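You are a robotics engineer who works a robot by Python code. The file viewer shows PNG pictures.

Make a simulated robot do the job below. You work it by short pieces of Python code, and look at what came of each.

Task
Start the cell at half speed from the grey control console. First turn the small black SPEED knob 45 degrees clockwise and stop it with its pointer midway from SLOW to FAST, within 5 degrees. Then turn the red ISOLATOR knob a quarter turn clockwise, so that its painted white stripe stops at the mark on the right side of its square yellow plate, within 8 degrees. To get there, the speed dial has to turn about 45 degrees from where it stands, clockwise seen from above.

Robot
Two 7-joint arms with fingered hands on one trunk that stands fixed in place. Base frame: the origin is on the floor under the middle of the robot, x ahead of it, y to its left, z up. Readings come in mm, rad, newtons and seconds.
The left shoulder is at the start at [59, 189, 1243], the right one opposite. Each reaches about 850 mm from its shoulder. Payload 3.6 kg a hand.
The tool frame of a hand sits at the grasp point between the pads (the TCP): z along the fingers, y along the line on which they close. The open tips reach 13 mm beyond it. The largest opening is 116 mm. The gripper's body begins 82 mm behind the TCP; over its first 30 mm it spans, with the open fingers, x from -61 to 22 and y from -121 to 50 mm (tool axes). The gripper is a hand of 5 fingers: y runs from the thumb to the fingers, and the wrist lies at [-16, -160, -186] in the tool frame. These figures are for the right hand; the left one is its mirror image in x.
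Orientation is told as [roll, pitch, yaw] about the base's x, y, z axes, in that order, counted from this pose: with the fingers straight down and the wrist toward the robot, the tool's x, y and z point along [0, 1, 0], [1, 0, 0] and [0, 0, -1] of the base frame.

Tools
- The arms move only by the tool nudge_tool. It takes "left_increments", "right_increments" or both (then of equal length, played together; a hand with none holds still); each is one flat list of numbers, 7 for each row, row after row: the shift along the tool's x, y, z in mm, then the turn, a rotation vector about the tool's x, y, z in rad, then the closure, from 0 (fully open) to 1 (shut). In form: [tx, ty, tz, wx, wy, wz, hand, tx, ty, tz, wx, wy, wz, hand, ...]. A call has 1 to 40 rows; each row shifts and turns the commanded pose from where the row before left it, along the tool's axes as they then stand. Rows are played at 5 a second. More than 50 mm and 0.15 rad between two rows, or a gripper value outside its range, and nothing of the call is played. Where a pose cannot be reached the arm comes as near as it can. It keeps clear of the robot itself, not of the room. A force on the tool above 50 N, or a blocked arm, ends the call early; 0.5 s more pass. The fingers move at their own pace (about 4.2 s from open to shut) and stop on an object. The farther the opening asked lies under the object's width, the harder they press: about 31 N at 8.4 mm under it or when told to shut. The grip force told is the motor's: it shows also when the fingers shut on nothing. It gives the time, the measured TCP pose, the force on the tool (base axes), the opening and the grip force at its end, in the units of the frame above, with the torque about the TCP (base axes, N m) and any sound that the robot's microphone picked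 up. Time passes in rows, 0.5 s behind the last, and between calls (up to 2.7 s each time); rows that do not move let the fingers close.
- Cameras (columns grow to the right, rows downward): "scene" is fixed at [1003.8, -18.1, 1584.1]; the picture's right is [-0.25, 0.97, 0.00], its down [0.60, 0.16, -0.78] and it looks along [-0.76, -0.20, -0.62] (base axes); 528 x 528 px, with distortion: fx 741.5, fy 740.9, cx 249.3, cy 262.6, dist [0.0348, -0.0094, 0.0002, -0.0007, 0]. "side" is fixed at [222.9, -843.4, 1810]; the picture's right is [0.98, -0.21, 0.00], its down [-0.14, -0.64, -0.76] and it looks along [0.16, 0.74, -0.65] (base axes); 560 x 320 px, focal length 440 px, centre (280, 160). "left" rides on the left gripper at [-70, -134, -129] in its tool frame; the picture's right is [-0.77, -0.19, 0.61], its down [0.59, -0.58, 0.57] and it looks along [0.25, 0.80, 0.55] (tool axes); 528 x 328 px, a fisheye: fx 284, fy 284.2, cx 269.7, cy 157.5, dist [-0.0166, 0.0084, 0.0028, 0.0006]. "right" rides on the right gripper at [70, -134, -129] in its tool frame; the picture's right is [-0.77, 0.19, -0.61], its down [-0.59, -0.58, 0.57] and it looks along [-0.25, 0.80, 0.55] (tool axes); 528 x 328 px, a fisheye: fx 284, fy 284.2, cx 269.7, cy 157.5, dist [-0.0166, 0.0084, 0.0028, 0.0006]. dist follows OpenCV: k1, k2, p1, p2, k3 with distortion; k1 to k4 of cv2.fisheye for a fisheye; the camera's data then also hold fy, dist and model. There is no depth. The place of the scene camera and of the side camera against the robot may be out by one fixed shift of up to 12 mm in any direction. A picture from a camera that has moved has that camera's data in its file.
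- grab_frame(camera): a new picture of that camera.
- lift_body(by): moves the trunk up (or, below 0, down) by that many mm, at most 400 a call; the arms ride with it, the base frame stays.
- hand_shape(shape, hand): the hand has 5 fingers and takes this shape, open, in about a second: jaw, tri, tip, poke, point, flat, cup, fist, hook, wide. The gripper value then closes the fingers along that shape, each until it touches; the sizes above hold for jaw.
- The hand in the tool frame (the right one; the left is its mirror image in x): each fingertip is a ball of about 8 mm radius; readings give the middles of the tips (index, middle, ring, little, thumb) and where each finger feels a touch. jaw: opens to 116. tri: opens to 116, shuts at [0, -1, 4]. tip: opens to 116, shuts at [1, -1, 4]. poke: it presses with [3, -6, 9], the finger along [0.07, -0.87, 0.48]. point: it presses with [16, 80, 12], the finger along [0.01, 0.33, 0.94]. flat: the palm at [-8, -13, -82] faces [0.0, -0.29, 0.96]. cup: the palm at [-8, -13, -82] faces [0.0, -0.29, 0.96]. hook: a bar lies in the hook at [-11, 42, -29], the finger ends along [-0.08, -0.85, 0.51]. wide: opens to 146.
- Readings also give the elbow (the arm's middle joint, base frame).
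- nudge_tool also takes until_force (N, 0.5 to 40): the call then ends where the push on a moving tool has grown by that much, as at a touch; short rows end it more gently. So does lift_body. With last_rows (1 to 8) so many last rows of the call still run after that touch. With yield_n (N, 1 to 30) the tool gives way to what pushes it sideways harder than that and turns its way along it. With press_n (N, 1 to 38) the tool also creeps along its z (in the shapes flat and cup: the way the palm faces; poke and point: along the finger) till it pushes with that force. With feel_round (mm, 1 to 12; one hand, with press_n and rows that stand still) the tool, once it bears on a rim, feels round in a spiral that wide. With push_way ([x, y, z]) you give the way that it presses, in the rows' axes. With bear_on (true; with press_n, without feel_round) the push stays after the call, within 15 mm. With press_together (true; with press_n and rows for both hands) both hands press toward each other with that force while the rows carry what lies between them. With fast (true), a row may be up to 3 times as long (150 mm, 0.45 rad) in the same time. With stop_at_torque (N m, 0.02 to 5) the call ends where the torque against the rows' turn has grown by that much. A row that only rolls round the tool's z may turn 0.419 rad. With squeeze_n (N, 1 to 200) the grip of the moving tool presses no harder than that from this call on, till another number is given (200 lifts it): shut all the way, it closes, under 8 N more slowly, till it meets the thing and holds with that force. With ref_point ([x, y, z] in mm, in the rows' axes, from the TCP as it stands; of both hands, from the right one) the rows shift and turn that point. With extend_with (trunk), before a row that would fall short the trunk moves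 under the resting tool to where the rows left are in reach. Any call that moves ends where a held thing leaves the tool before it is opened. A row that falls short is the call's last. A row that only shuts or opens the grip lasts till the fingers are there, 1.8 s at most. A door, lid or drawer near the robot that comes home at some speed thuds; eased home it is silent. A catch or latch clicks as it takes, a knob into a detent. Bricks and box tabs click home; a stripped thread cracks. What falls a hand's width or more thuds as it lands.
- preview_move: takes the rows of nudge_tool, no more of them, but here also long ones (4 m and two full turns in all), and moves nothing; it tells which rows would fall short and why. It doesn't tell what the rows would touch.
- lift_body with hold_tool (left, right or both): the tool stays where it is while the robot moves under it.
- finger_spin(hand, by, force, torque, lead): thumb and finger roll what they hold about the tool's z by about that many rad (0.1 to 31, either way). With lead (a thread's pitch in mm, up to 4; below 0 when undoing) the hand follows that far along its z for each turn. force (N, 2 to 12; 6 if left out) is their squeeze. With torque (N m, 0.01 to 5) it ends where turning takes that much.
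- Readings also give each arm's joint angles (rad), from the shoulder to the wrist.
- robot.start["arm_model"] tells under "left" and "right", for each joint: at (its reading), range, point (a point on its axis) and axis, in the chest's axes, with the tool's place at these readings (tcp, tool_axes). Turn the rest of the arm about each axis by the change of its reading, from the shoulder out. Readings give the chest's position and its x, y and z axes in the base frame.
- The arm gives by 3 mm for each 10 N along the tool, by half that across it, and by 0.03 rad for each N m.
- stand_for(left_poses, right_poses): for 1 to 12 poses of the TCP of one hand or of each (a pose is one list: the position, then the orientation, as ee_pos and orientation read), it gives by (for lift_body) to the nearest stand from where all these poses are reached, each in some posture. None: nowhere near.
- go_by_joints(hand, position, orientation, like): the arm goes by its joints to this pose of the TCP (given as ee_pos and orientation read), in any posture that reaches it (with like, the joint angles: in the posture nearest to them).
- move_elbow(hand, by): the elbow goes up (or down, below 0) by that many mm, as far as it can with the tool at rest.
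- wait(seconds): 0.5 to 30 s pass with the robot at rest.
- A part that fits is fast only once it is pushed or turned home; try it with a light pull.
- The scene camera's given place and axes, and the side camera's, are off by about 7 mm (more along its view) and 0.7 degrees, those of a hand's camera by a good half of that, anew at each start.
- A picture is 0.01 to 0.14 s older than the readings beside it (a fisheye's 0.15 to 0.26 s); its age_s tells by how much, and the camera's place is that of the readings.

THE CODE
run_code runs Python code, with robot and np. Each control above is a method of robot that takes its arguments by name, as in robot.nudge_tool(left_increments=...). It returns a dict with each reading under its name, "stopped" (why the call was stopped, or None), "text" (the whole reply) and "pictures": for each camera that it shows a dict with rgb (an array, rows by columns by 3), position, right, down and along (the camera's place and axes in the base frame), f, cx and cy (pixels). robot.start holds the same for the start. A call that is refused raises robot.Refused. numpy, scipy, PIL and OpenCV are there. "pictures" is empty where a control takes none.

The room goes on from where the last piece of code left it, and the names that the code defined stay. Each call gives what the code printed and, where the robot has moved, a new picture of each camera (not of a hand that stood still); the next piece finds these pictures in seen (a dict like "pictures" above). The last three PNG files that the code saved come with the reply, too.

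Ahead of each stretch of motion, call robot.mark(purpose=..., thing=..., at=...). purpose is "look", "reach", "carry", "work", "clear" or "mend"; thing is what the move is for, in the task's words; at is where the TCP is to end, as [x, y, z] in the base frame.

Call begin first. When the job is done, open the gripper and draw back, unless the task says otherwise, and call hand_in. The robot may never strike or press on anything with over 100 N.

Request:
begin()

```text
The code runs in /workdir/runs/start0.
time: 0.0
left_ee_pos: [489.6, 93.0, 1185.1]
left_orientation: [-0.001, 0.003, 0.002]
left_force: [0.3, 0.0, -0.2]
left_moment: [-0.05, 0.04, -0.01]
left_grip_width: 116.1
left_grip_force: 0.0
left_shape: jaw
left_fingertips: [[-8.5, 65.7, 4.4], [10.0, 66.0, 5.6], [27.7, 66.5, 0.2], [44.0, 66.8, -20.8], [0.2, -67.0, 4.3]]
left_joint angles: [1.25, 0.843, -0.497, 2.257, 0.902, -2.011, 1.182]
left_elbow: [327.8, 350.8, 1213.0]
right_ee_pos: [516.3, -308.0, 1232.0]
right_orientation: [0.002, 0.002, 0.0]
right_force: [0.4, -1.2, 0.6]
right_moment: [0.02, 0.01, 0.01]
right_grip_width: 116.1
right_grip_force: 0.0
right_shape: jaw
right_fingertips: [[9.2, 65.8, 5.9], [-9.7, 66.0, 4.3], [-28.0, 66.0, -0.1], [-43.7, 65.9, -20.2], [-0.5, -67.1, 3.9]]
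right_joint angles: [0.941, 1.573, -0.276, 1.991, -1.784, 1.382, -2.443]
right_elbow: [154.3, -481.4, 1281.7]
trunk travel left (down, up): [-425.0, 337.0]
chest position: [20.0, 0.4, 1232.1]
chest axes: [[0.9979, 0.0002, -0.0642], [-0.0002, 1.0, 0.0002], [0.0642, -0.0002, 0.9979]]
at 0 s; pictures: scene, right, left, side
```

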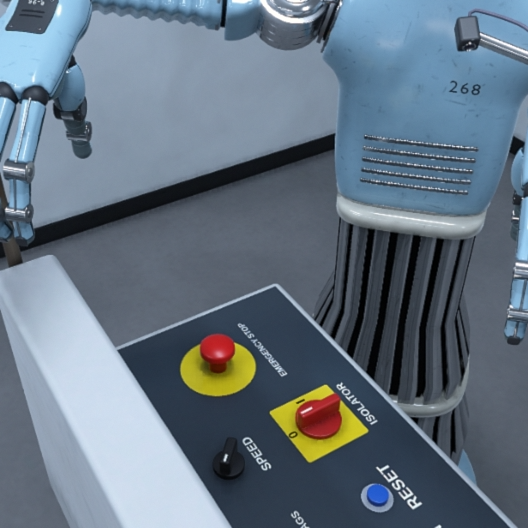

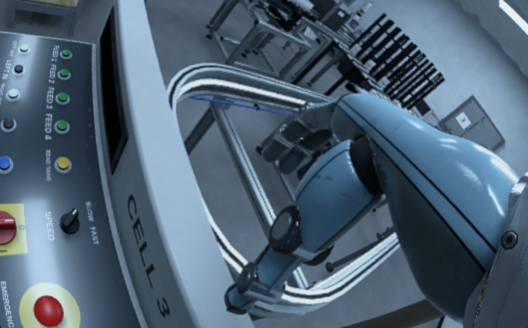

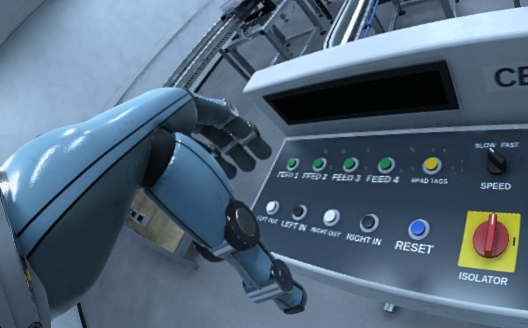

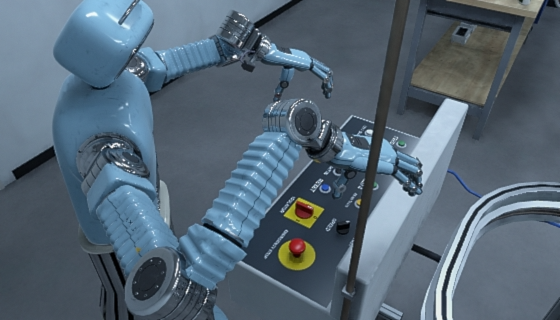

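```python
from PIL import Image
import cv2
P=robot.start['pictures']
for k,v in P.items():
    print(k,{a:(b if a!='rgb' else b.shape) for a,b in v.items()})
print({k:v for k,v in robot.start.items() if k not in('pictures','text')})
def crop(p,x0,y0,x1,y1,s,name):
    im=Image.fromarray(np.asarray(p['rgb'],dtype=np.uint8)).crop((x0,y0,x1,y1)).resize(((x1-x0)*s,(y1-y0)*s),Image.BICUBIC); im.save(name)
crop(P['scene'],170,350,400,510,5,'a.png')
crop(P['left'],428,125,528,295,7,'b.png')
crop(P['right'],0,180,130,270,8,'c.png')
```

```text
scene {'position': array([1003.8,  -18.1, 1584.1]), 'right': array([-0.2511,  0.968 ,  0.    ]), 'down': array([ 0.6012,  0.156 , -0.7837]), 'along': array([-0.7586, -0.1968, -0.6211]), 'f': 741.5, 'cx': 249.3, 'cy': 262.6, 'fy': 740.9, 'dist': array([ 0.0348, -0.0094,  0.0002, -0.0007,  0.    ]), 'model': 'radial', 'age_s': 0.075, 'rgb': (528, 528, 3)}
right {'position': array([ 383.7, -238.8, 1361.9]), 'right': array([ 0.1869, -0.7696,  0.6105]), 'down': array([-0.5776, -0.5888, -0.5654]), 'along': array([ 0.7947, -0.247 , -0.5546]), 'f': 284.0, 'cx': 269.7, 'cy': 157.5, 'fy': 284.2, 'dist': array([-0.0166,  0.0084,  0.0028,  0.0006]), 'model': 'fisheye', 'age_s': 0.2, 'rgb': (328, 528, 3)}
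left {'position': array([ 356.2,   23.5, 1314.9]), 'right': array([-0.1868, -0.7688, -0.6116]), 'down': array([-0.5788,  0.5891, -0.5638]), 'along': array([ 0.7937,  0.2487, -0.555 ]), 'f': 284.0, 'cx': 269.7, 'cy': 157.5, 'fy': 284.2, 'dist': array([-0.0166,  0.0084,  0.0028,  0.0006]), 'model': 'fisheye', 'age_s': 0.173, 'rgb': (328, 528, 3)}
side {'position': array([ 222.9, -843.4, 1810. ]), 'right': array([ 0.9771, -0.2128,  0.    ]), 'down': array([-0.1386, -0.6363, -0.7589]), 'along': array([ 0.1615,  0.7415, -0.6512]), 'f': 439.6, 'cx': 280.0, 'cy': 160.0, 'age_s': 0.085, 'rgb': (320, 560, 3)}
{'stopped': None, 'time': 0.0, 'left_ee_pos': [489.6, 93.0, 1185.1], 'left_orientation': [-0.001, 0.003, 0.002], 'left_force': [0.3, 0.0, -0.2], 'left_moment': [-0.05, 0.04, -0.01], 'left_grip_width': 116.1, 'left_grip_force': 0.0, 'left_shape': 'jaw', 'left_fingertips': [[-8.5, 65.7, 4.4], [10.0, 66.0, 5.6], [27.7, 66.5, 0.2], [44.0, 66.8, -20.8], [0.2, -67.0, 4.3]], 'left_joint angles': [1.25, 0.843, -0.497, 2.257, 0.902, -2.011, 1.182], 'left_elbow': [327.8, 350.8, 1213.0], 'right_ee_pos': [516.3, -308.0, 1232.0], 'right_orientation': [0.002, 0.002, 0.0], 'right_force': [0.4, -1.2, 0.6], 'right_moment': [0.02, 0.01, 0.01], 'right_grip_width': 116.1, 'right_grip_force': 0.0, 'right_shape': 'jaw', 'right_fingertips': [[9.2, 65.8, 5.9], [-9.7, 66.0, 4.3], [-28.0, 66.0, -0.1], [-43.7, 65.9, -20.2], [-0.5, -67.1, 3.9]], 'right_joint angles': [0.941, 1.573, -0.276, 1.991, -1.784, 1.382, -2.443], 'right_elbow': [154.3, -481.4, 1281.7], 'trunk travel left (down, up)': [-425.0, 337.0], 'chest position': [20.0, 0.4, 1232.1], 'chest axes': [[0.9979, 0.0002, -0.0642], [-0.0002, 1.0, 0.0002], [0.0642, -0.0002, 0.9979]], 'arm_model': {'left': {'at': [1.25, 0.8423, -0.4969, 2.25654, 0.90268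, -2.0101, 1.18211], 'range': [[-1.15192, 2.96706], [-0.40143, 2.56563], [-2.56563, 2.56563], [0.03491, 2.51327], [-2.86234, 2.86234], [-2.00713, 2.00713], [-3.00197, 3.00197]], 'point': [[19.6, 124.8, 0.1], [38.7, 188.8, 13.2], [114.8, 242.4, 3.4], [307.2, 349.6, -2.1], [324.0, 274.0, 55.8], [300.5, 109.9, 160.2], [343.7, 110.0, 126.0]], 'axis': [[0.0001, -0.9554, -0.2954], [0.315, -0.2803, 0.9067], [-0.8129, -0.5728, 0.1054], [0.2804, -0.5435, -0.7912], [0.1196, 0.8376, -0.533], [-0.5739, -0.3798, -0.7256], [-0.7841, -0.0008, 0.6206]], 'slides': [False, False, False, False, False, False, False], 'tcp': [472.2, 93.9, -15.6], 'tool_axes': [[-0.0012, 1.0, -0.0002], [0.998, 0.0012, 0.0635], [0.0635, -0.0001, -0.998]]}, 'right': {'at': [0.94021, 1.57219, -0.27646, 1.99177, -1.7846, 1.38282, -2.44276], 'range': [[-1.15192, 2.96706], [-0.40143, 2.56563], [-2.56563, 2.56563], [0.03491, 2.51327], [-2.86234, 2.86234], [-2.00713, 2.00713], [-3.00197, 3.00197]], 'point': [[19.6, -124.4, 0.1], [35.8, -190.0, 8.0], [58.1, -280.2, 19.0], [132.7, -483.2, 61.2], [204.7, -447.5, 114.8], [324.7, -323.7, 207.7], [367.9, -323.7, 173.6]], 'axis': [[-0.0001, -0.9553, 0.2957], [-0.5894, -0.2388, -0.7718], [0.2376, -0.9643, 0.1169], [-0.582, -0.0449, 0.8119], [0.6127, 0.6323, 0.4742], [-0.3991, 0.7653, -0.505], [0.7847, 0.0001, -0.6199]], 'slides': [False, False, False, False, False, False, False], 'tcp': [496.5, -307.5, 32.0], 'tool_axes': [[-0.0003, 1.0, -0.0003], [0.9979, 0.0003, 0.0644], [0.0644, -0.0002, -0.9979]]}}}
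at 0 s; pictures: a.png, b.png, c.png
```

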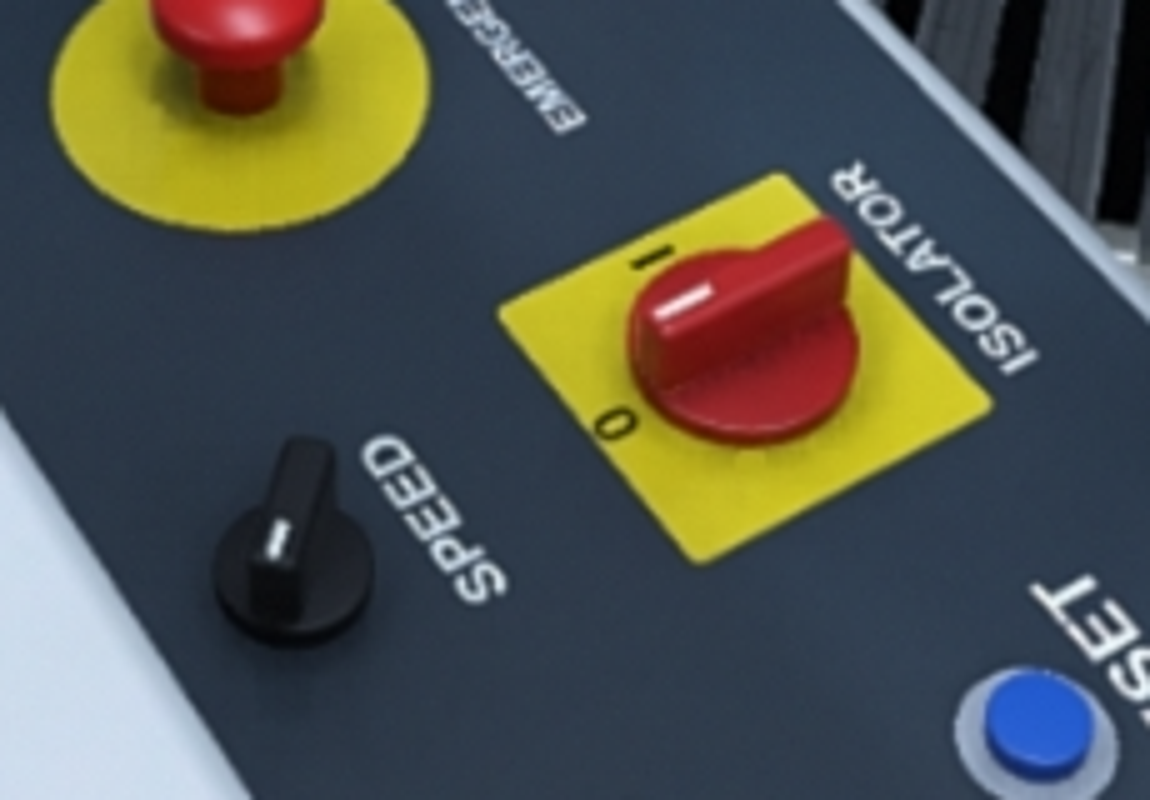

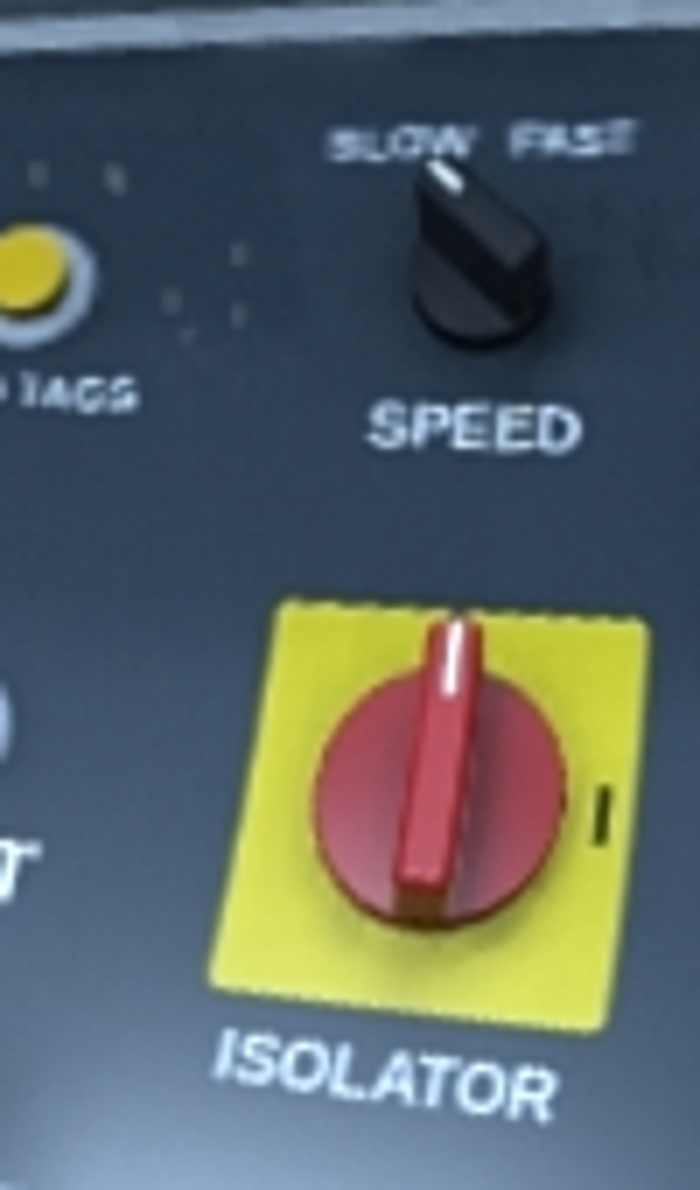

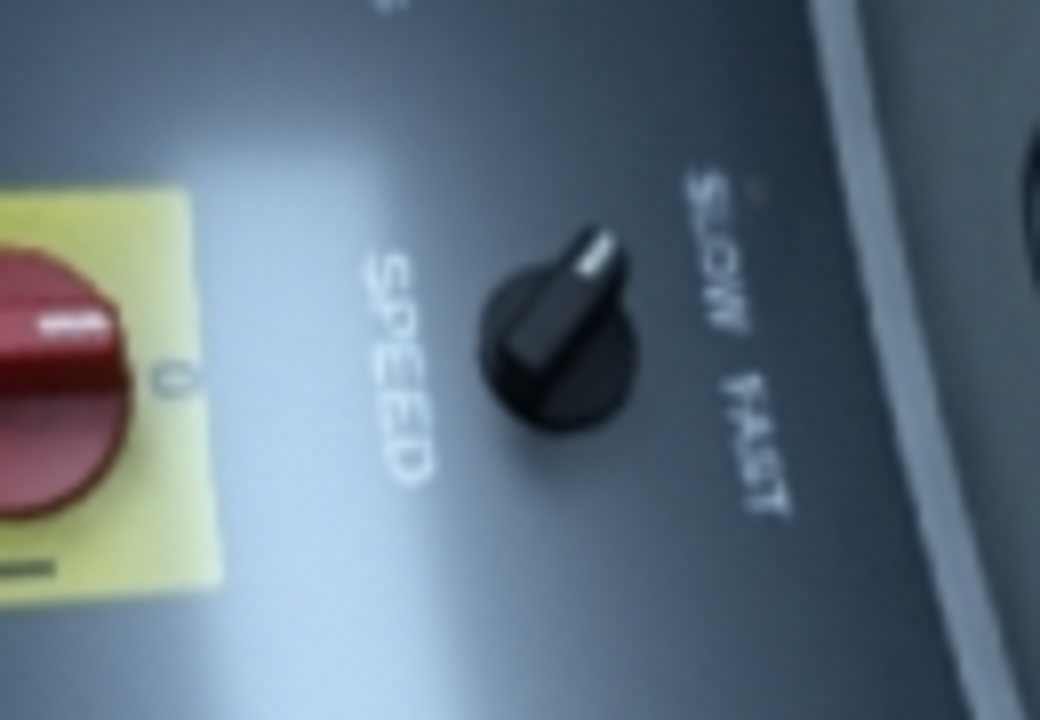

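```python
from scipy.spatial.transform import Rotation as Rot
from scipy.optimize import least_squares
np.set_printoptions(precision=3,suppress=True)
def Kof(p): return np.array([[p['f'],0,p['cx']],[0,p.get('fy',p['f']),p['cy']],[0,0,1.]])
def ray(p,uv):
    uv=np.array(uv,float).reshape(1,1,2); K=Kof(p); m=p.get('model')
    if m=='fisheye': n=cv2.fisheye.undistortPoints(uv,K,np.array(p['dist'],float).reshape(4,1)).ravel()
    elif m=='radial': n=cv2.undistortPoints(uv,K,np.array(p['dist'],float)).ravel()
    else: n=(uv.ravel()-K[:2,2])/p['f']
    d=n[0]*np.array(p['right'])+n[1]*np.array(p['down'])+np.array(p['along'])
    return np.array(p['position'],float),d/np.linalg.norm(d)
def proj(p,X):
    X=np.atleast_2d(np.array(X,float))-p['position']
    C=np.stack([X@p['right'],X@p['down'],X@p['along']],-1); K=Kof(p); m=p.get('model')
    if m=='fisheye':
        r=np.hypot(C[:,0],C[:,1]); th=np.arctan2(r,C[:,2]); k=p['dist']
        td=th*(1+k[0]*th**2+k[1]*th**4+k[2]*th**6+k[3]*th**8); n=C[:,:2]*(td/np.maximum(r,1e-9))[:,None]
    else:
        n=C[:,:2]/C[:,2:]
        if m=='radial':
            k1,k2,p1,p2,k3=p['dist']; x,y=n[:,0],n[:,1]; r2=x*x+y*y; g=1+k1*r2+k2*r2**2+k3*r2**3
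            n=np.stack([x*g+2*p1*x*y+p2*(r2+2*x*x),y*g+p1*(r2+2*y*y)+2*p2*x*y],-1)
    return n*[K[0,0],K[1,1]]+K[:2,2]
def tri(obs):
    A=np.zeros((3,3));b=np.zeros(3);R=[]
    for p,uv in obs:
        o,d=ray(p,uv);M=np.eye(3)-np.outer(d,d);A+=M;b+=M@o;R.append((o,M))
    X=np.linalg.solve(A,b)
    return X,[round(float(np.linalg.norm(M@(X-o))),1) for o,M in R]
def avg(cam,n=8):
    fr=[robot.grab_frame(camera=cam)['pictures'][cam] for i in range(n)]
    p=dict(fr[-1]);p['rgb']=np.mean([f['rgb'].astype(float) for f in fr],0).round().astype(np.uint8);return p
P0={c:avg(c,4) for c in ['scene','left','right','side']}
S=lambda x,y:(P0['scene'],(170+x/5-.5,350+y/5-.5))
L=lambda x,y:(P0['left'],(428+x/7-.5,125+y/7-.5))
Rr=lambda x,y:(P0['right'],(0+x/8-.5,180+y/8-.5))
pts={'plate TL':[S(700,568),L(277,597),Rr(190,187)],'plate TR':[S(495,312),L(652,620),Rr(224,588)],
'plate BL':[S(997,405),L(205,988)],'plate BR':[S(781,168),L(606,1035)],
'iso stripe':[S(683,301),L(453,657),Rr(76,322)],'sp stripe':[S(279,538),L(445,176),Rr(596,253)],'I':[S(652,258),L(602,816)],
'SPEED':[S(434,518),L(475,427),Rr(399,368)]}
for k,o in pts.items(): print(k,*tri(o))
crop(P0['side'],240,130,420,310,6,'a.png')
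crop(P0['left'],228,0,528,328,4,'b.png')
crop(P0['right'],0,0,260,328,4,'c.png')
```

```text
plate TL [518.388 -70.991 927.637] [7.2, 6.1, 1.2]
plate TR [ 461.669 -127.956  927.246] [8.4, 6.1, 2.9]
plate BL [460.048 -15.29  928.468] [7.6, 7.6]
plate BR [403.001 -73.152 926.644] [8.1, 8.1]
iso stripe [474.004 -83.891 957.797] [8.2, 7.0, 1.8]
sp stripe [ 554.05  -151.861  955.868] [8.3, 5.6, 3.1]
I [437.    -97.462 925.251] [8.0, 8.0]
SPEED [ 519.515 -128.069  926.317] [8.0, 6.0, 2.3]
at 0 s; pictures: a.png, b.png, c.png
```

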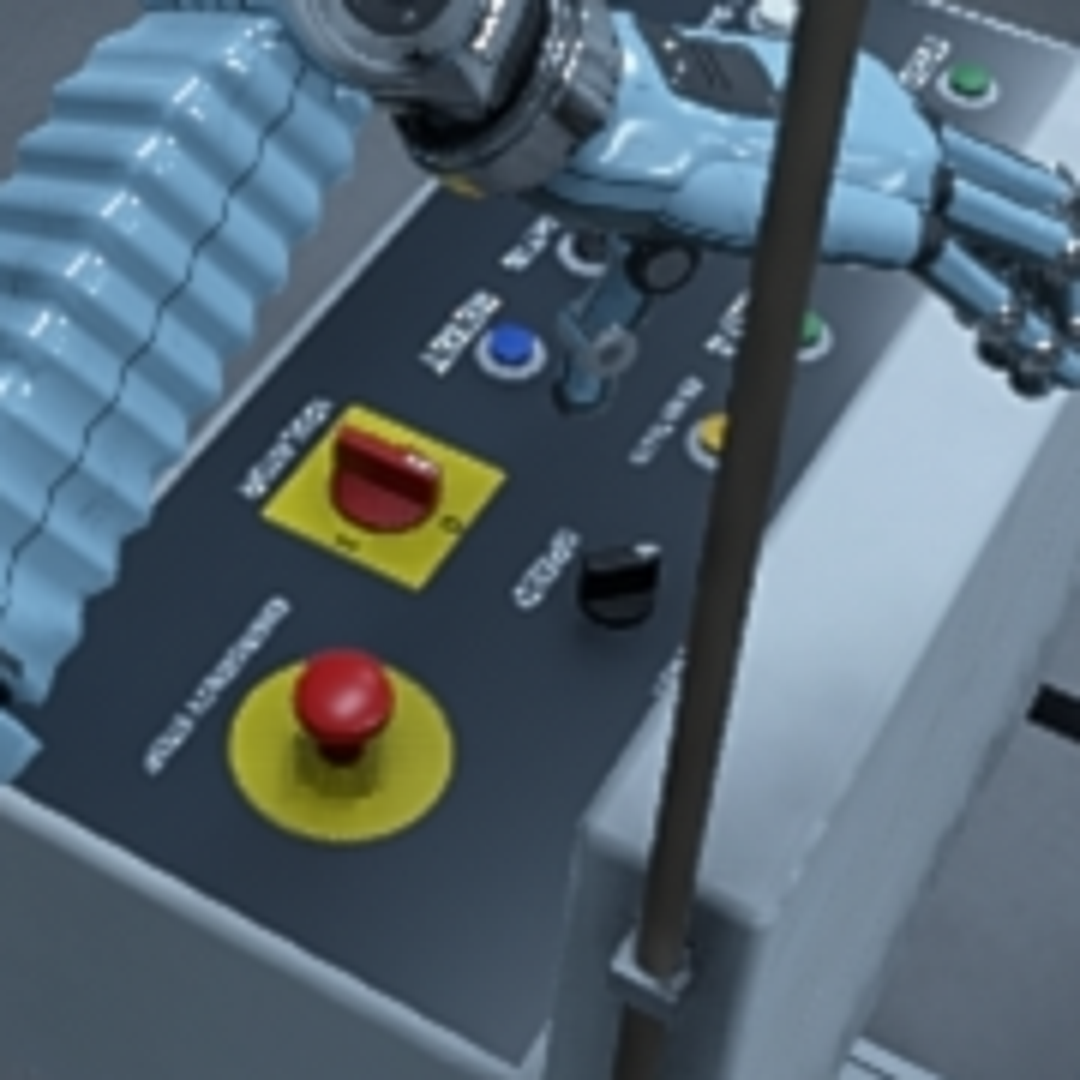

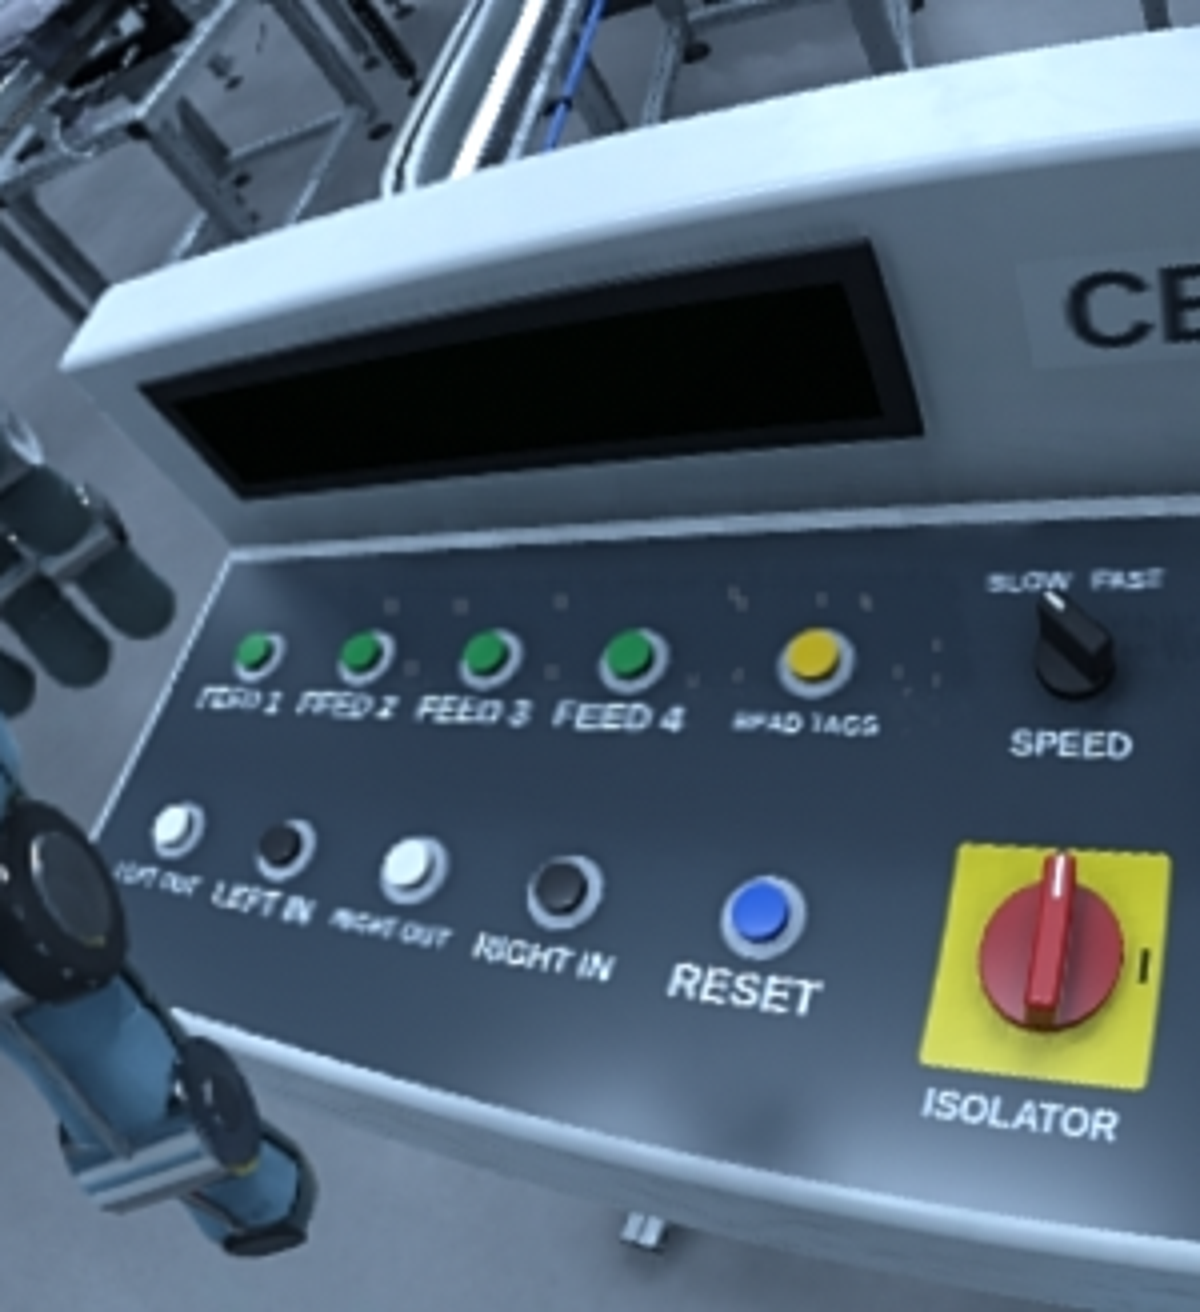

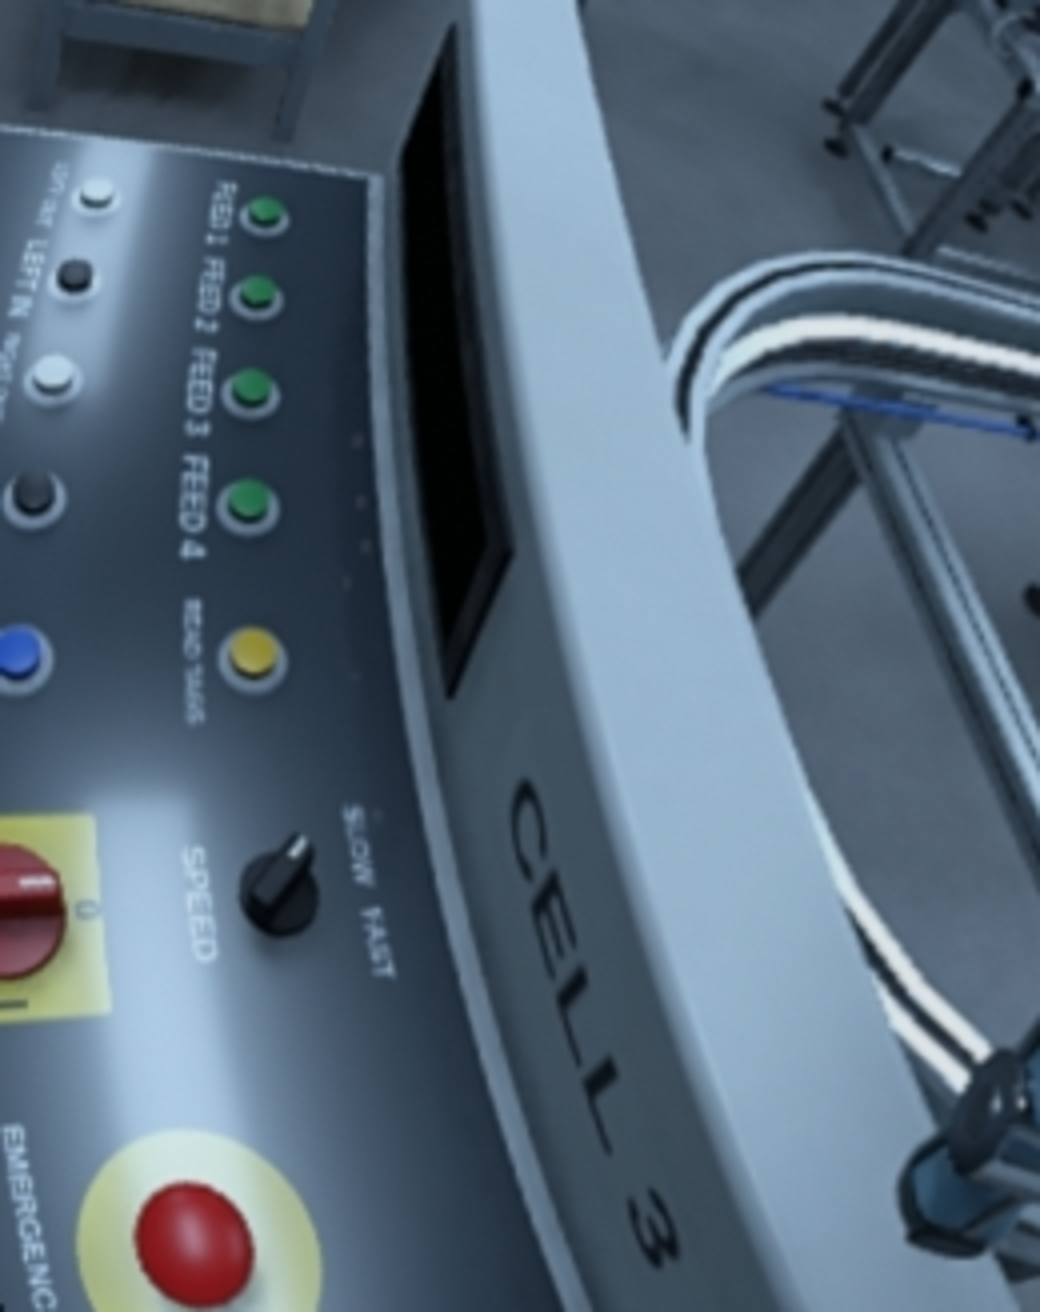

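```python
s_=lambda x,y:('scene',(170+x/5-.5,350+y/5-.5))
l7=lambda x,y:('left',(428+x/7-.5,125+y/7-.5))
r8=lambda x,y:('right',(x/8-.5,180+y/8-.5))
d6=lambda x,y:('side',(240+x/6-.5,130+y/6-.5))
l4=lambda x,y:('left',(228+x/4-.5,y/4-.5))
r4=lambda x,y:('right',(x/4-.5,y/4-.5))
OB={'pTL':[s_(700,568),l7(277,597),r8(190,187),d6(509,475)],'pTR':[s_(495,312),l7(652,620),r8(224,588),d6(418,590)],
'pBL':[s_(997,405),l7(205,988),d6(354,404)],'pBR':[s_(781,168),l7(606,1035),d6(260,513)],
'isoS':[s_(683,301),l7(453,657),r8(76,322),d6(420,463)],'spS':[s_(279,538),l7(445,176),r8(596,253),d6(646,549)],'I':[s_(652,258),l7(602,816),d6(346,543)],
'O':[s_(615,425),r8(176,381),d6(450,524)],'SPEED':[s_(434,518),l7(475,427),r8(399,368),d6(546,569)],
'SLOW':[l7(402,143),r8(718,253)],'FAST':[l7(574,138),r8(755,446)],
'F1':[l4(253,651),r4(265,210),d6(969,79)],'F2':[l4(359,651),r4(257,290)],'F3':[l4(484,652),r4(252,385)],'F4':[l4(629,652),r4(249,498)],'RT':[l4(813,653),r4(254,651)],
'LO':[l4(170,826),r4(96,191)],'LI':[l4(277,845),r4(74,272)],'RO':[l4(405,863),r4(52,372)],'RI':[l4(558,885),r4(33,490)],'RESET':[l4(759,908),r4(16,650),d6(511,343),s_(1040,718)],
'cTL':[l4(233,561),r4(367,179)],'sTL':[l4(137,384),r4(456,22)],'sTR':[l4(870,236),r4(514,550)],'sBR':[l4(924,436),r4(449,702)],'sBL':[l4(243,499),r4(399,160)],
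'estop':[('scene',(217,347)),r4(194,1243),d6(343,694)],'eplate':[('scene',(217.5,368)),r4(199,1258),d6(342,749)]}
def adj(p,x):
    q=dict(p);R=Rot.from_rotvec(x[3:]).as_matrix();q['position']=np.array(p['position'])+x[:3]
    for k in('right','down','along'):q[k]=R@p[k]
    return q
cams=['scene','side','left','right'];names=list(OB)
X0=np.array([tri([(P0[c],uv) for c,uv in OB[n]])[0] for n in names])
sg={'scene':(6,.009),'side':(6,.009),'left':(2.5,.005),'right':(2.5,.005)}
flat=['pTL','pTR','pBL','pBR','I','O','SPEED','SLOW','FAST','cTL','eplate'];btn=['F1','F2','F3','F4','RT','LO','LI','RO','RI','RESET']
def res(v):
    C={c:adj(P0[c],v[6*i:6*i+6]) for i,c in enumerate(cams)};X=dict(zip(names,v[24:].reshape(-1,3)));r=[]
    for i,c in enumerate(cams): r+=list(v[6*i:6*i+3]/sg[c][0])+list(v[6*i+3:6*i+6]/sg[c][1])
    for n in names:
        for c,uv in OB[n]: r+=list((proj(C[c],X[n])[0]-uv)/(1.2 if n[0]=='e' else .4))
    for g in(flat,btn):
        z=np.array([X[n][2] for n in g]);r+=list((z-z.mean())/.5)
    return np.array(r)
sol=least_squares(res,np.r_[np.zeros(24),X0.ravel()],x_scale='jac',loss='soft_l1')
print(sol.cost,len(sol.fun));print(sol.x[:24].reshape(4,6))
C0={c:adj(P0[c],sol.x[6*i:6*i+6]) for i,c in enumerate(cams)};X=dict(zip(names,sol.x[24:].reshape(-1,3)))
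for n in names:print(n,X[n].round(1))
for a,b in[('F1','RT'),('LO','RESET'),('pTL','pTR'),('pBL','pBR'),('sBL','sBR')]:
    d=X[a]-X[b];print(a,b,np.degrees(np.arctan2(d[1],d[0])),np.linalg.norm(d))
R0=np.array([[0,1,0],[1,0,0],[0,0,-1.]]).T
def Rtool(o): return Rot.from_euler('xyz',o).as_matrix()@R0
from PIL import ImageDraw
def overlay(p,pts,box,s,name,col='red',r=3):
    x0,y0,x1,y1=box
    im=Image.fromarray(np.asarray(p['rgb'],dtype=np.uint8)).crop(box).resize(((x1-x0)*s,(y1-y0)*s),Image.BICUBIC);d=ImageDraw.Draw(im)
    for u,v in proj(p,pts):
        u=(u+.5-x0)*s;v=(v+.5-y0)*s;d.ellipse([u-r,v-r,u+r,v+r],fill=col)
    im.save(name)
def tips(r,h): return np.array(r[h+'_ee_pos'])+np.array(r[h+'_fingertips'])@Rtool(r[h+'_orientation']).T
T=np.r_[tips(robot.start,'left'),tips(robot.start,'right')]
overlay(C0['scene'],T,(0,0,528,528),2,'a.png');overlay(C0['side'],T,(220,20,500,320),4,'b.png');overlay(C0['right'],T,(0,0,528,328),2,'c.png')
```

```text
11.393099251376443 195
[[ 1.038  6.152 -2.01  -0.001 -0.006 -0.016]
 [ 1.113  0.361 -1.774 -0.004 -0.002 -0.002]
 [ 0.606 -0.238 -1.472 -0.001  0.     0.002]
 [-1.035 -0.587  2.904  0.002  0.001 -0.001]]
pTL [520.6 -65.4 921.7]
pTR [ 462.8 -122.6  921.7]
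pBL [462.6  -8.4 921.8]
pBR [405.  -65.9 921.9]
isoS [475.3 -78.1 952.1]
spS [ 555.6 -147.1  952.1]
I [438.9 -90.4 921.7]
O [487.7 -89.7 921.7]
SPEED [ 521.1 -123.   921.6]
SLOW [ 586.1 -160.1  921.7]
FAST [ 556.2 -190.2  921.8]
F1 [842.6 151.3 928.7]
F2 [789.8  98.2 928.8]
F3 [736.7  44.7 928.7]
F4 [683.1  -8.9 928.8]
RT [622.9 -69.2 928.7]
LO [764.7 229.5 928.7]
LI [711.5 176.6 928.7]
RO [658.5 122.8 928.7]
RI [605.2  69.2 928.7]
RESET [545.1   8.7 928.9]
cTL [934.5 143.7 921.8]
sTL [ 914.3  108.6 1065.6]
sTR [ 642.9 -160.6 1066.9]
sBR [ 643.4 -159.3  966. ]
sBL [910.5 108.4 968.2]
estop [ 410.1 -196.8  956.3]
eplate [ 410.  -197.3  921.7]
F1 RT 45.106713235822255 311.2117172423101
LO RESET 45.15139350644534 311.42886289330846
pTL pTR 44.688954208587624 81.22771982467954
pBL pBR 44.921472874492615 81.37672691761479
sBL sBR 45.05598620393092 378.17231304371177
at 0 s; pictures: a.png, b.png, c.png
```

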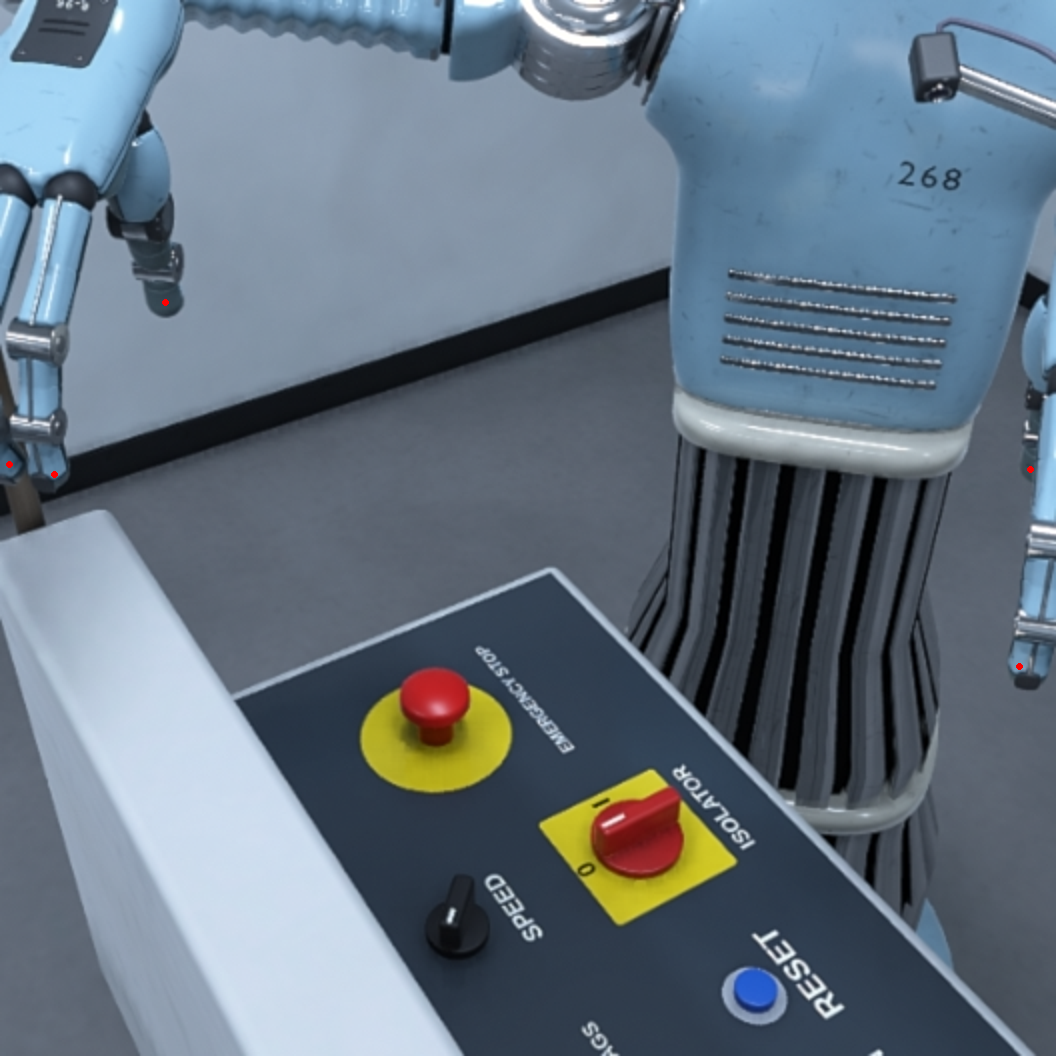

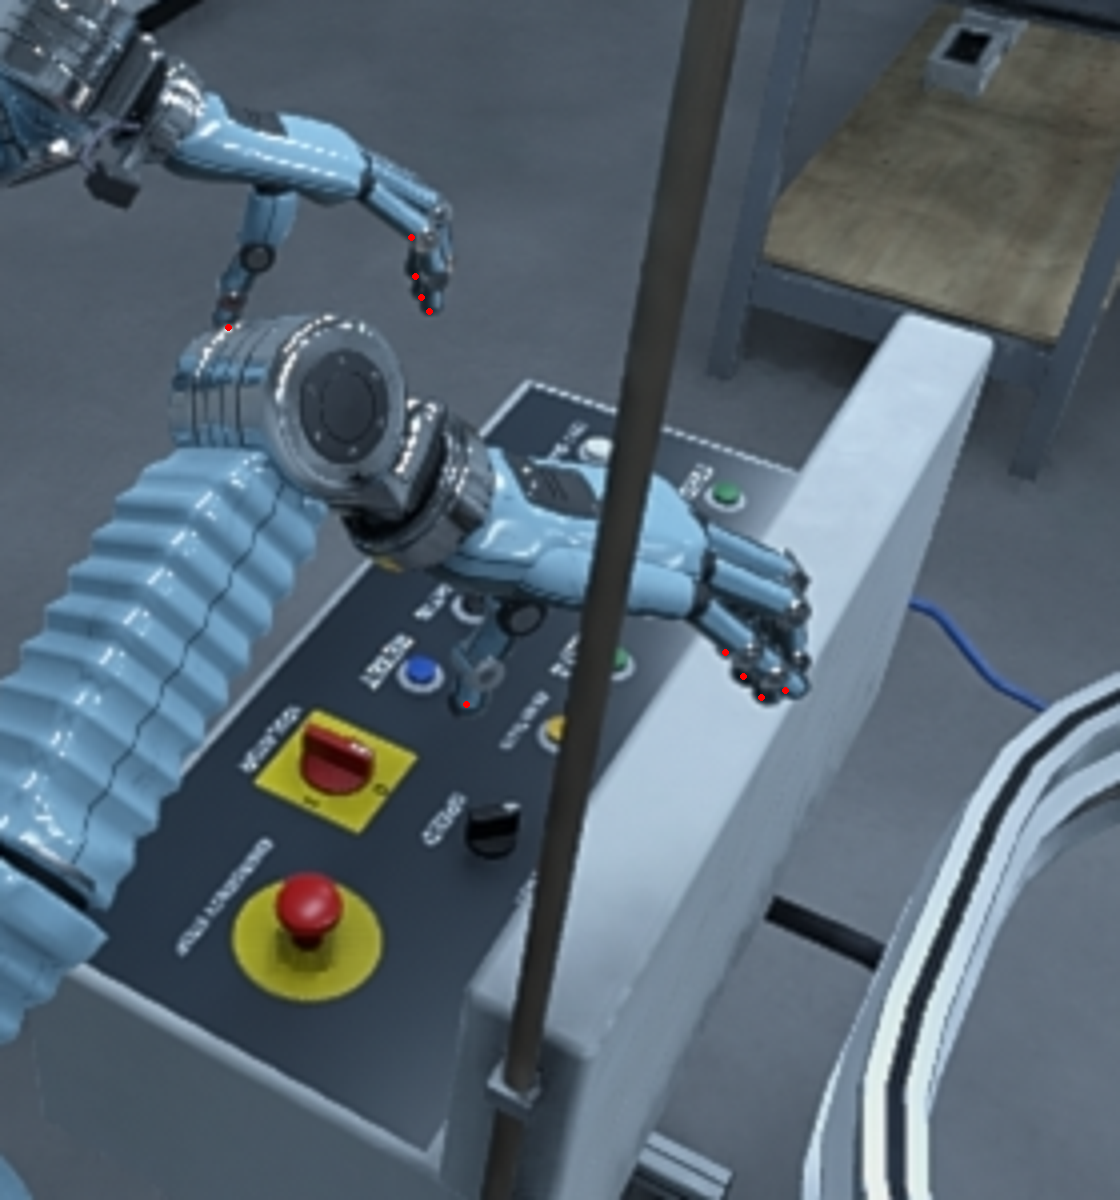

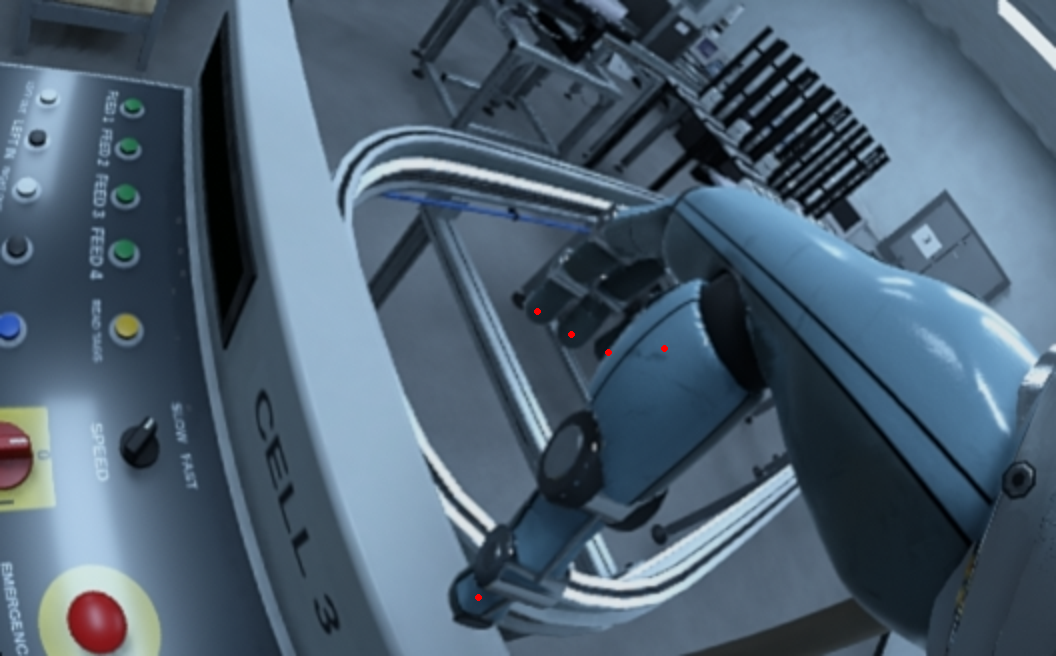

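```python
def onz(p,uv,z):
    o,d=ray(p,uv);return o+d*(z-o[2])/d[2]
A=np.radians(-44.9);U=np.array([np.cos(A),np.sin(A),0]);RT=np.array([np.sin(A),-np.cos(A),0])
def ortho(p,c,z,half=35,s=6):
    n=2*half*s;g=(np.arange(n)+.5)/s-half;a,b=np.meshgrid(g,-g)
    W=np.array([c[0],c[1],z])+a.reshape(-1,1)*RT+b.reshape(-1,1)*U
    uv=proj(p,W).reshape(n,n,2).astype(np.float32)
    return cv2.remap(np.asarray(p['rgb'],np.uint8),uv[...,0],uv[...,1],cv2.INTER_CUBIC)
def grid(im,half=35,s=6,gam=.6):
    im=(255*(im/255.)**gam).astype(np.uint8).copy()
    for i in range(-30,31,10):
        for j in range(-30,31,10): cv2.circle(im,(int((half+i)*s),int((half+j)*s)),2 if i==j==0 else 1,(0,255,0),-1)
    return im
SP=np.array([544.7,-147.5]);IS=np.mean([X[k][:2] for k in['pTL','pTR','pBL','pBR']],0);print(IS)
rows=[np.hstack([grid(ortho(C0[c],cc,z)) for c in['scene','left','right']]) for cc,z in[(SP,952),(SP,928),(IS,952)]]
Image.fromarray(np.vstack(rows)).save('a.png')
# wall
for n in['sTL','sTR','sBR','sBL','cTL']:print(n,(X[n][:2]-SP)@U[:2])
w=tri([(C0['scene'],(53,255)),(C0['side'],d6(580,820)[1])]);print('wall corner',w,(w[0][:2]-SP)@U[:2])
# pole
for c,uvs in[('side',[(405,0),(349,290)]),('scene',[(14,260)])]:
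    for uv in uvs:
        o,d=ray(C0[c],uv);print(c,o[:2],d[:2]/np.linalg.norm(d[:2]))
o1,d1=ray(C0['side'],(349,290));o2,d2=ray(C0['scene'],(14,260));t=np.linalg.solve(np.c_[d1[:2],-d2[:2]],(o2-o1)[:2]);print('pole',o1+t[0]*d1)
Rl=Rtool(robot.start['left_orientation']);pl=np.array(robot.start['left_ee_pos'])
for x,y in[(366,180),(428,226),(434,275),(429,311)]:
    o,d=ray(C0['side'],(220+x/4-.5,20+y/4-.5));q=o+d*(pl[1]-10-o[1])/d[1];print((q-pl)@Rl)
```

```text
[462.734 -65.594]
sTL 81.04280066885639
sTR 78.82527526860444
sBR 78.23077435660758
sBL 78.52127610291438
cTL 70.57985213323171
wall corner (array([ 443.813, -365.439, 1089.989]), [0.5, 0.5]) 82.37445772331074
side [ 224.013 -843.039] [0.476 0.88 ]
side [ 224.013 -843.039] [0.473 0.881]
scene [1004.838  -11.948] [-0.812 -0.584]
pole [ 459.642 -403.71  1060.95 ]
[-10.131  16.493 -97.472]
[-10.179  58.86  -60.614]
[-10.156  65.741 -24.087]
[-10.126  64.52    2.968]
at 0 s; pictures: a.png
```

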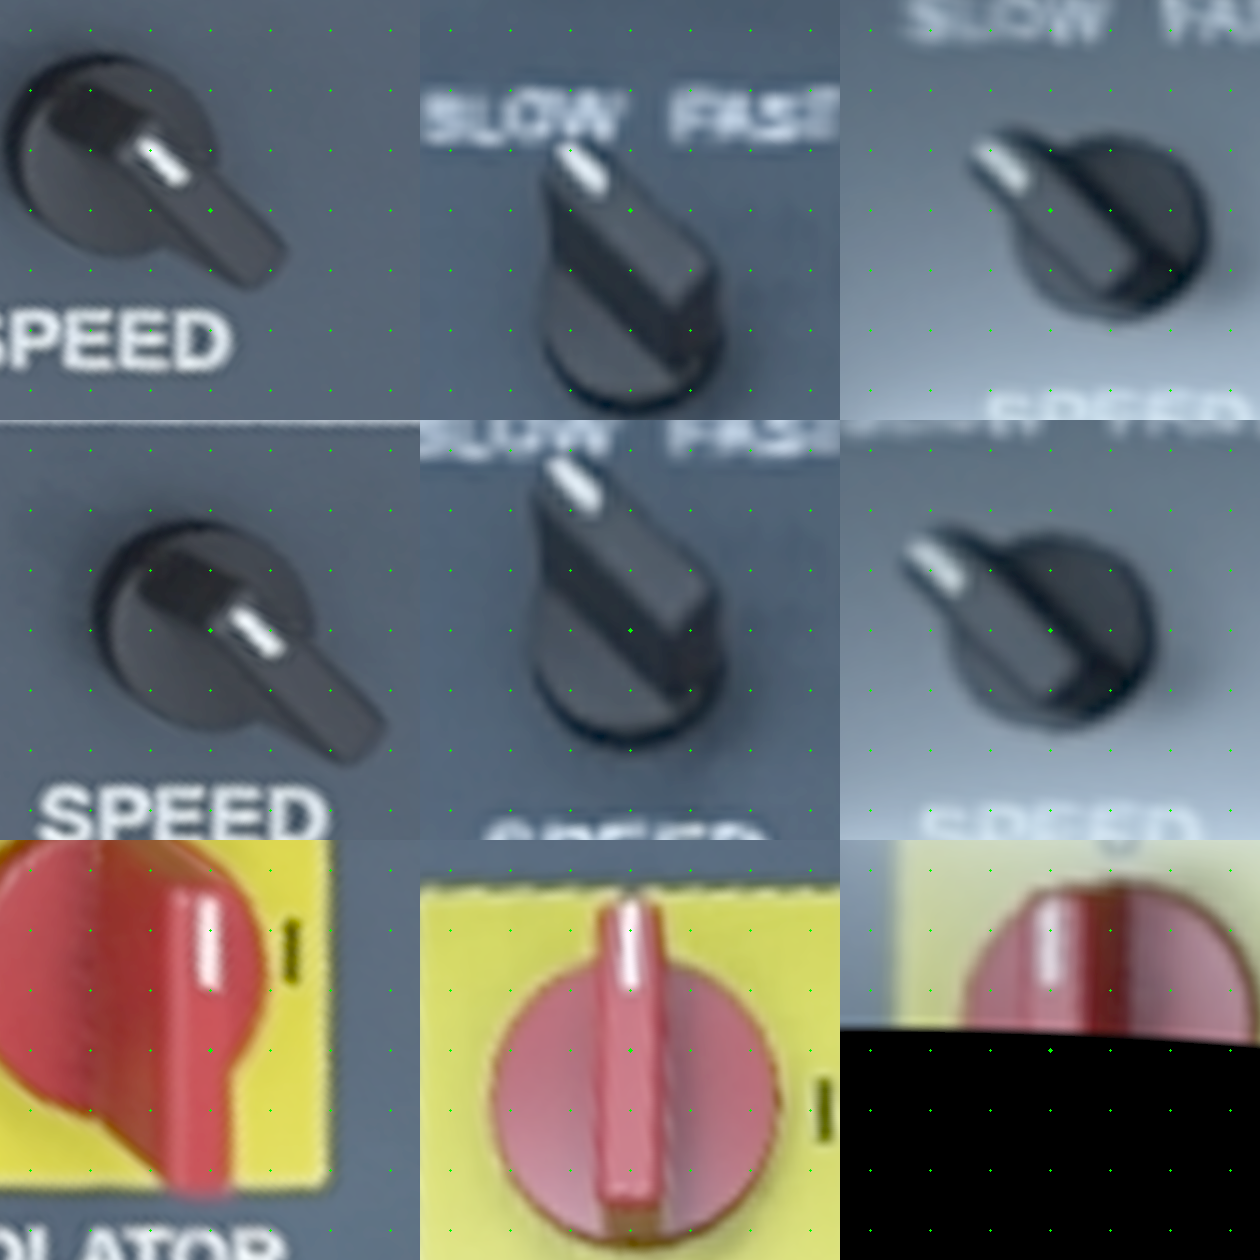

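```python
cmd={'p':np.array(robot.start['right_ee_pos']),'R':Rtool([0,0,0])}
def Ry(deg): return Rtool([0,0,np.radians(deg)])
def mkrows(poses,st=None):
    st=st or cmd;p,R=st['p'],st['R'];out=[]
    for q,Q,g in poses:
        out+=list(R.T@(np.array(q,float)-p))+list(Rot.from_matrix(R.T@Q).as_rotvec())+[g];p,R=np.array(q,float),Q
    return [float(v) for v in out]
def ease(n):
    t=np.arange(1,n+1)/n;return .5-.5*np.cos(np.pi*t)
def bez(c,t):
    c=[np.array(v,float) for v in c]
    while len(c)>1:c=[a+(b-a)*t for a,b in zip(c,c[1:])]
    return c[0]
def play(poses,**kw):
    r=robot.nudge_tool(right_increments=mkrows(poses),**kw)
    if r['stopped']: cmd.update(p=np.array(r['right_ee_pos']),R=Rtool(r['right_orientation']))
    else: cmd.update(p=np.array(poses[-1][0],float),R=poses[-1][1])
    print('\n'.join(l for l in r['text'].split('\n') if not l.startswith('left')));return r
g=lambda w:1-w/116
key=[([*SP,1130],Ry(0),.57),([*SP,945],Ry(0),.57),([*SP,945],Ry(-45),.57),([*SP,990],Ry(-45),.57),([*IS,990],Ry(45),.57),([*IS,945],Ry(45),.57),([*IS,945],Ry(-45),.57),([*IS,1050],Ry(-45),.57)]
print(robot.preview_move(right_increments=mkrows(key))['text'])
path=[(bez([cmd['p'],[525,-175,1215],[SP[0]-8,SP[1]+12,1200],[SP[0]-3,SP[1]+3,1090],[*SP,980]],t),Ry(0),g(48)) for t in ease(20)]
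for i,(q,_,_) in enumerate(path):
    w=max(48,116-(i+1)*.2*116/4.2);u=(q[:2]-SP)@U[:2]
    print(i,q.round(),round(u),round(w),'little u',round(u+(44+w/2+9)*.707+9))
pr=np.array(robot.start['right_ee_pos'])
for (x,y),xt in[((700,590),-48),((745,638),-46),((726,653),-44)]:
    o,d=ray(C0['side'],(220+x/4-.5,20+y/4-.5));q=o+d*(pr[1]+xt-o[1])/d[1];print((q-pr)@R0)
crop(C0['side'],350,130,440,210,10,'a.png')
```

```text
every row is in reach
right fingertips at the last pose, as now bent (base frame): [[516.0, -106.0, 1045.0], [503.0, -119.0, 1045.0], [490.0, -132.0, 1050.0], [479.0, -143.0, 1070.0], [416.0, -18.0, 1046.0]]
0 [ 517. -305. 1232.] 91 110 little u 177
1 [ 517. -295. 1230.] 85 105 little u 168
2 [ 518. -281. 1228.] 75 99 little u 157
3 [ 520. -262. 1225.] 63 94 little u 143
4 [ 522. -242. 1221.] 50 88 little u 128
5 [ 524. -221. 1215.] 37 83 little u 113
6 [ 526. -201. 1208.] 25 77 little u 99
7 [ 529. -184. 1197.] 14 72 little u 86
8 [ 532. -170. 1182.] 6 66 little u 76
9 [ 534. -159. 1164.] 1 61 little u 69
10 [ 537. -152. 1143.] -3 55 little u 63
11 [ 539. -148. 1119.] -4 50 little u 60
12 [ 540. -146. 1093.] -4 48 little u 59
13 [ 542. -145. 1068.] -4 48 little u 60
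14 [ 543. -146. 1043.] -3 48 little u 61
15 [ 543. -146. 1022.] -2 48 little u 62
16 [ 544. -147. 1004.] -1 48 little u 62
17 [ 544. -147.  991.] 0 48 little u 63
18 [ 545. -147.  983.] 0 48 little u 63
19 [ 545. -148.  980.] 0 48 little u 63
[-48.      9.234 -94.383]
[-46.     37.15  -59.829]
[-44.     31.192 -50.273]
at 0 s; pictures: scene, side, a.png
```

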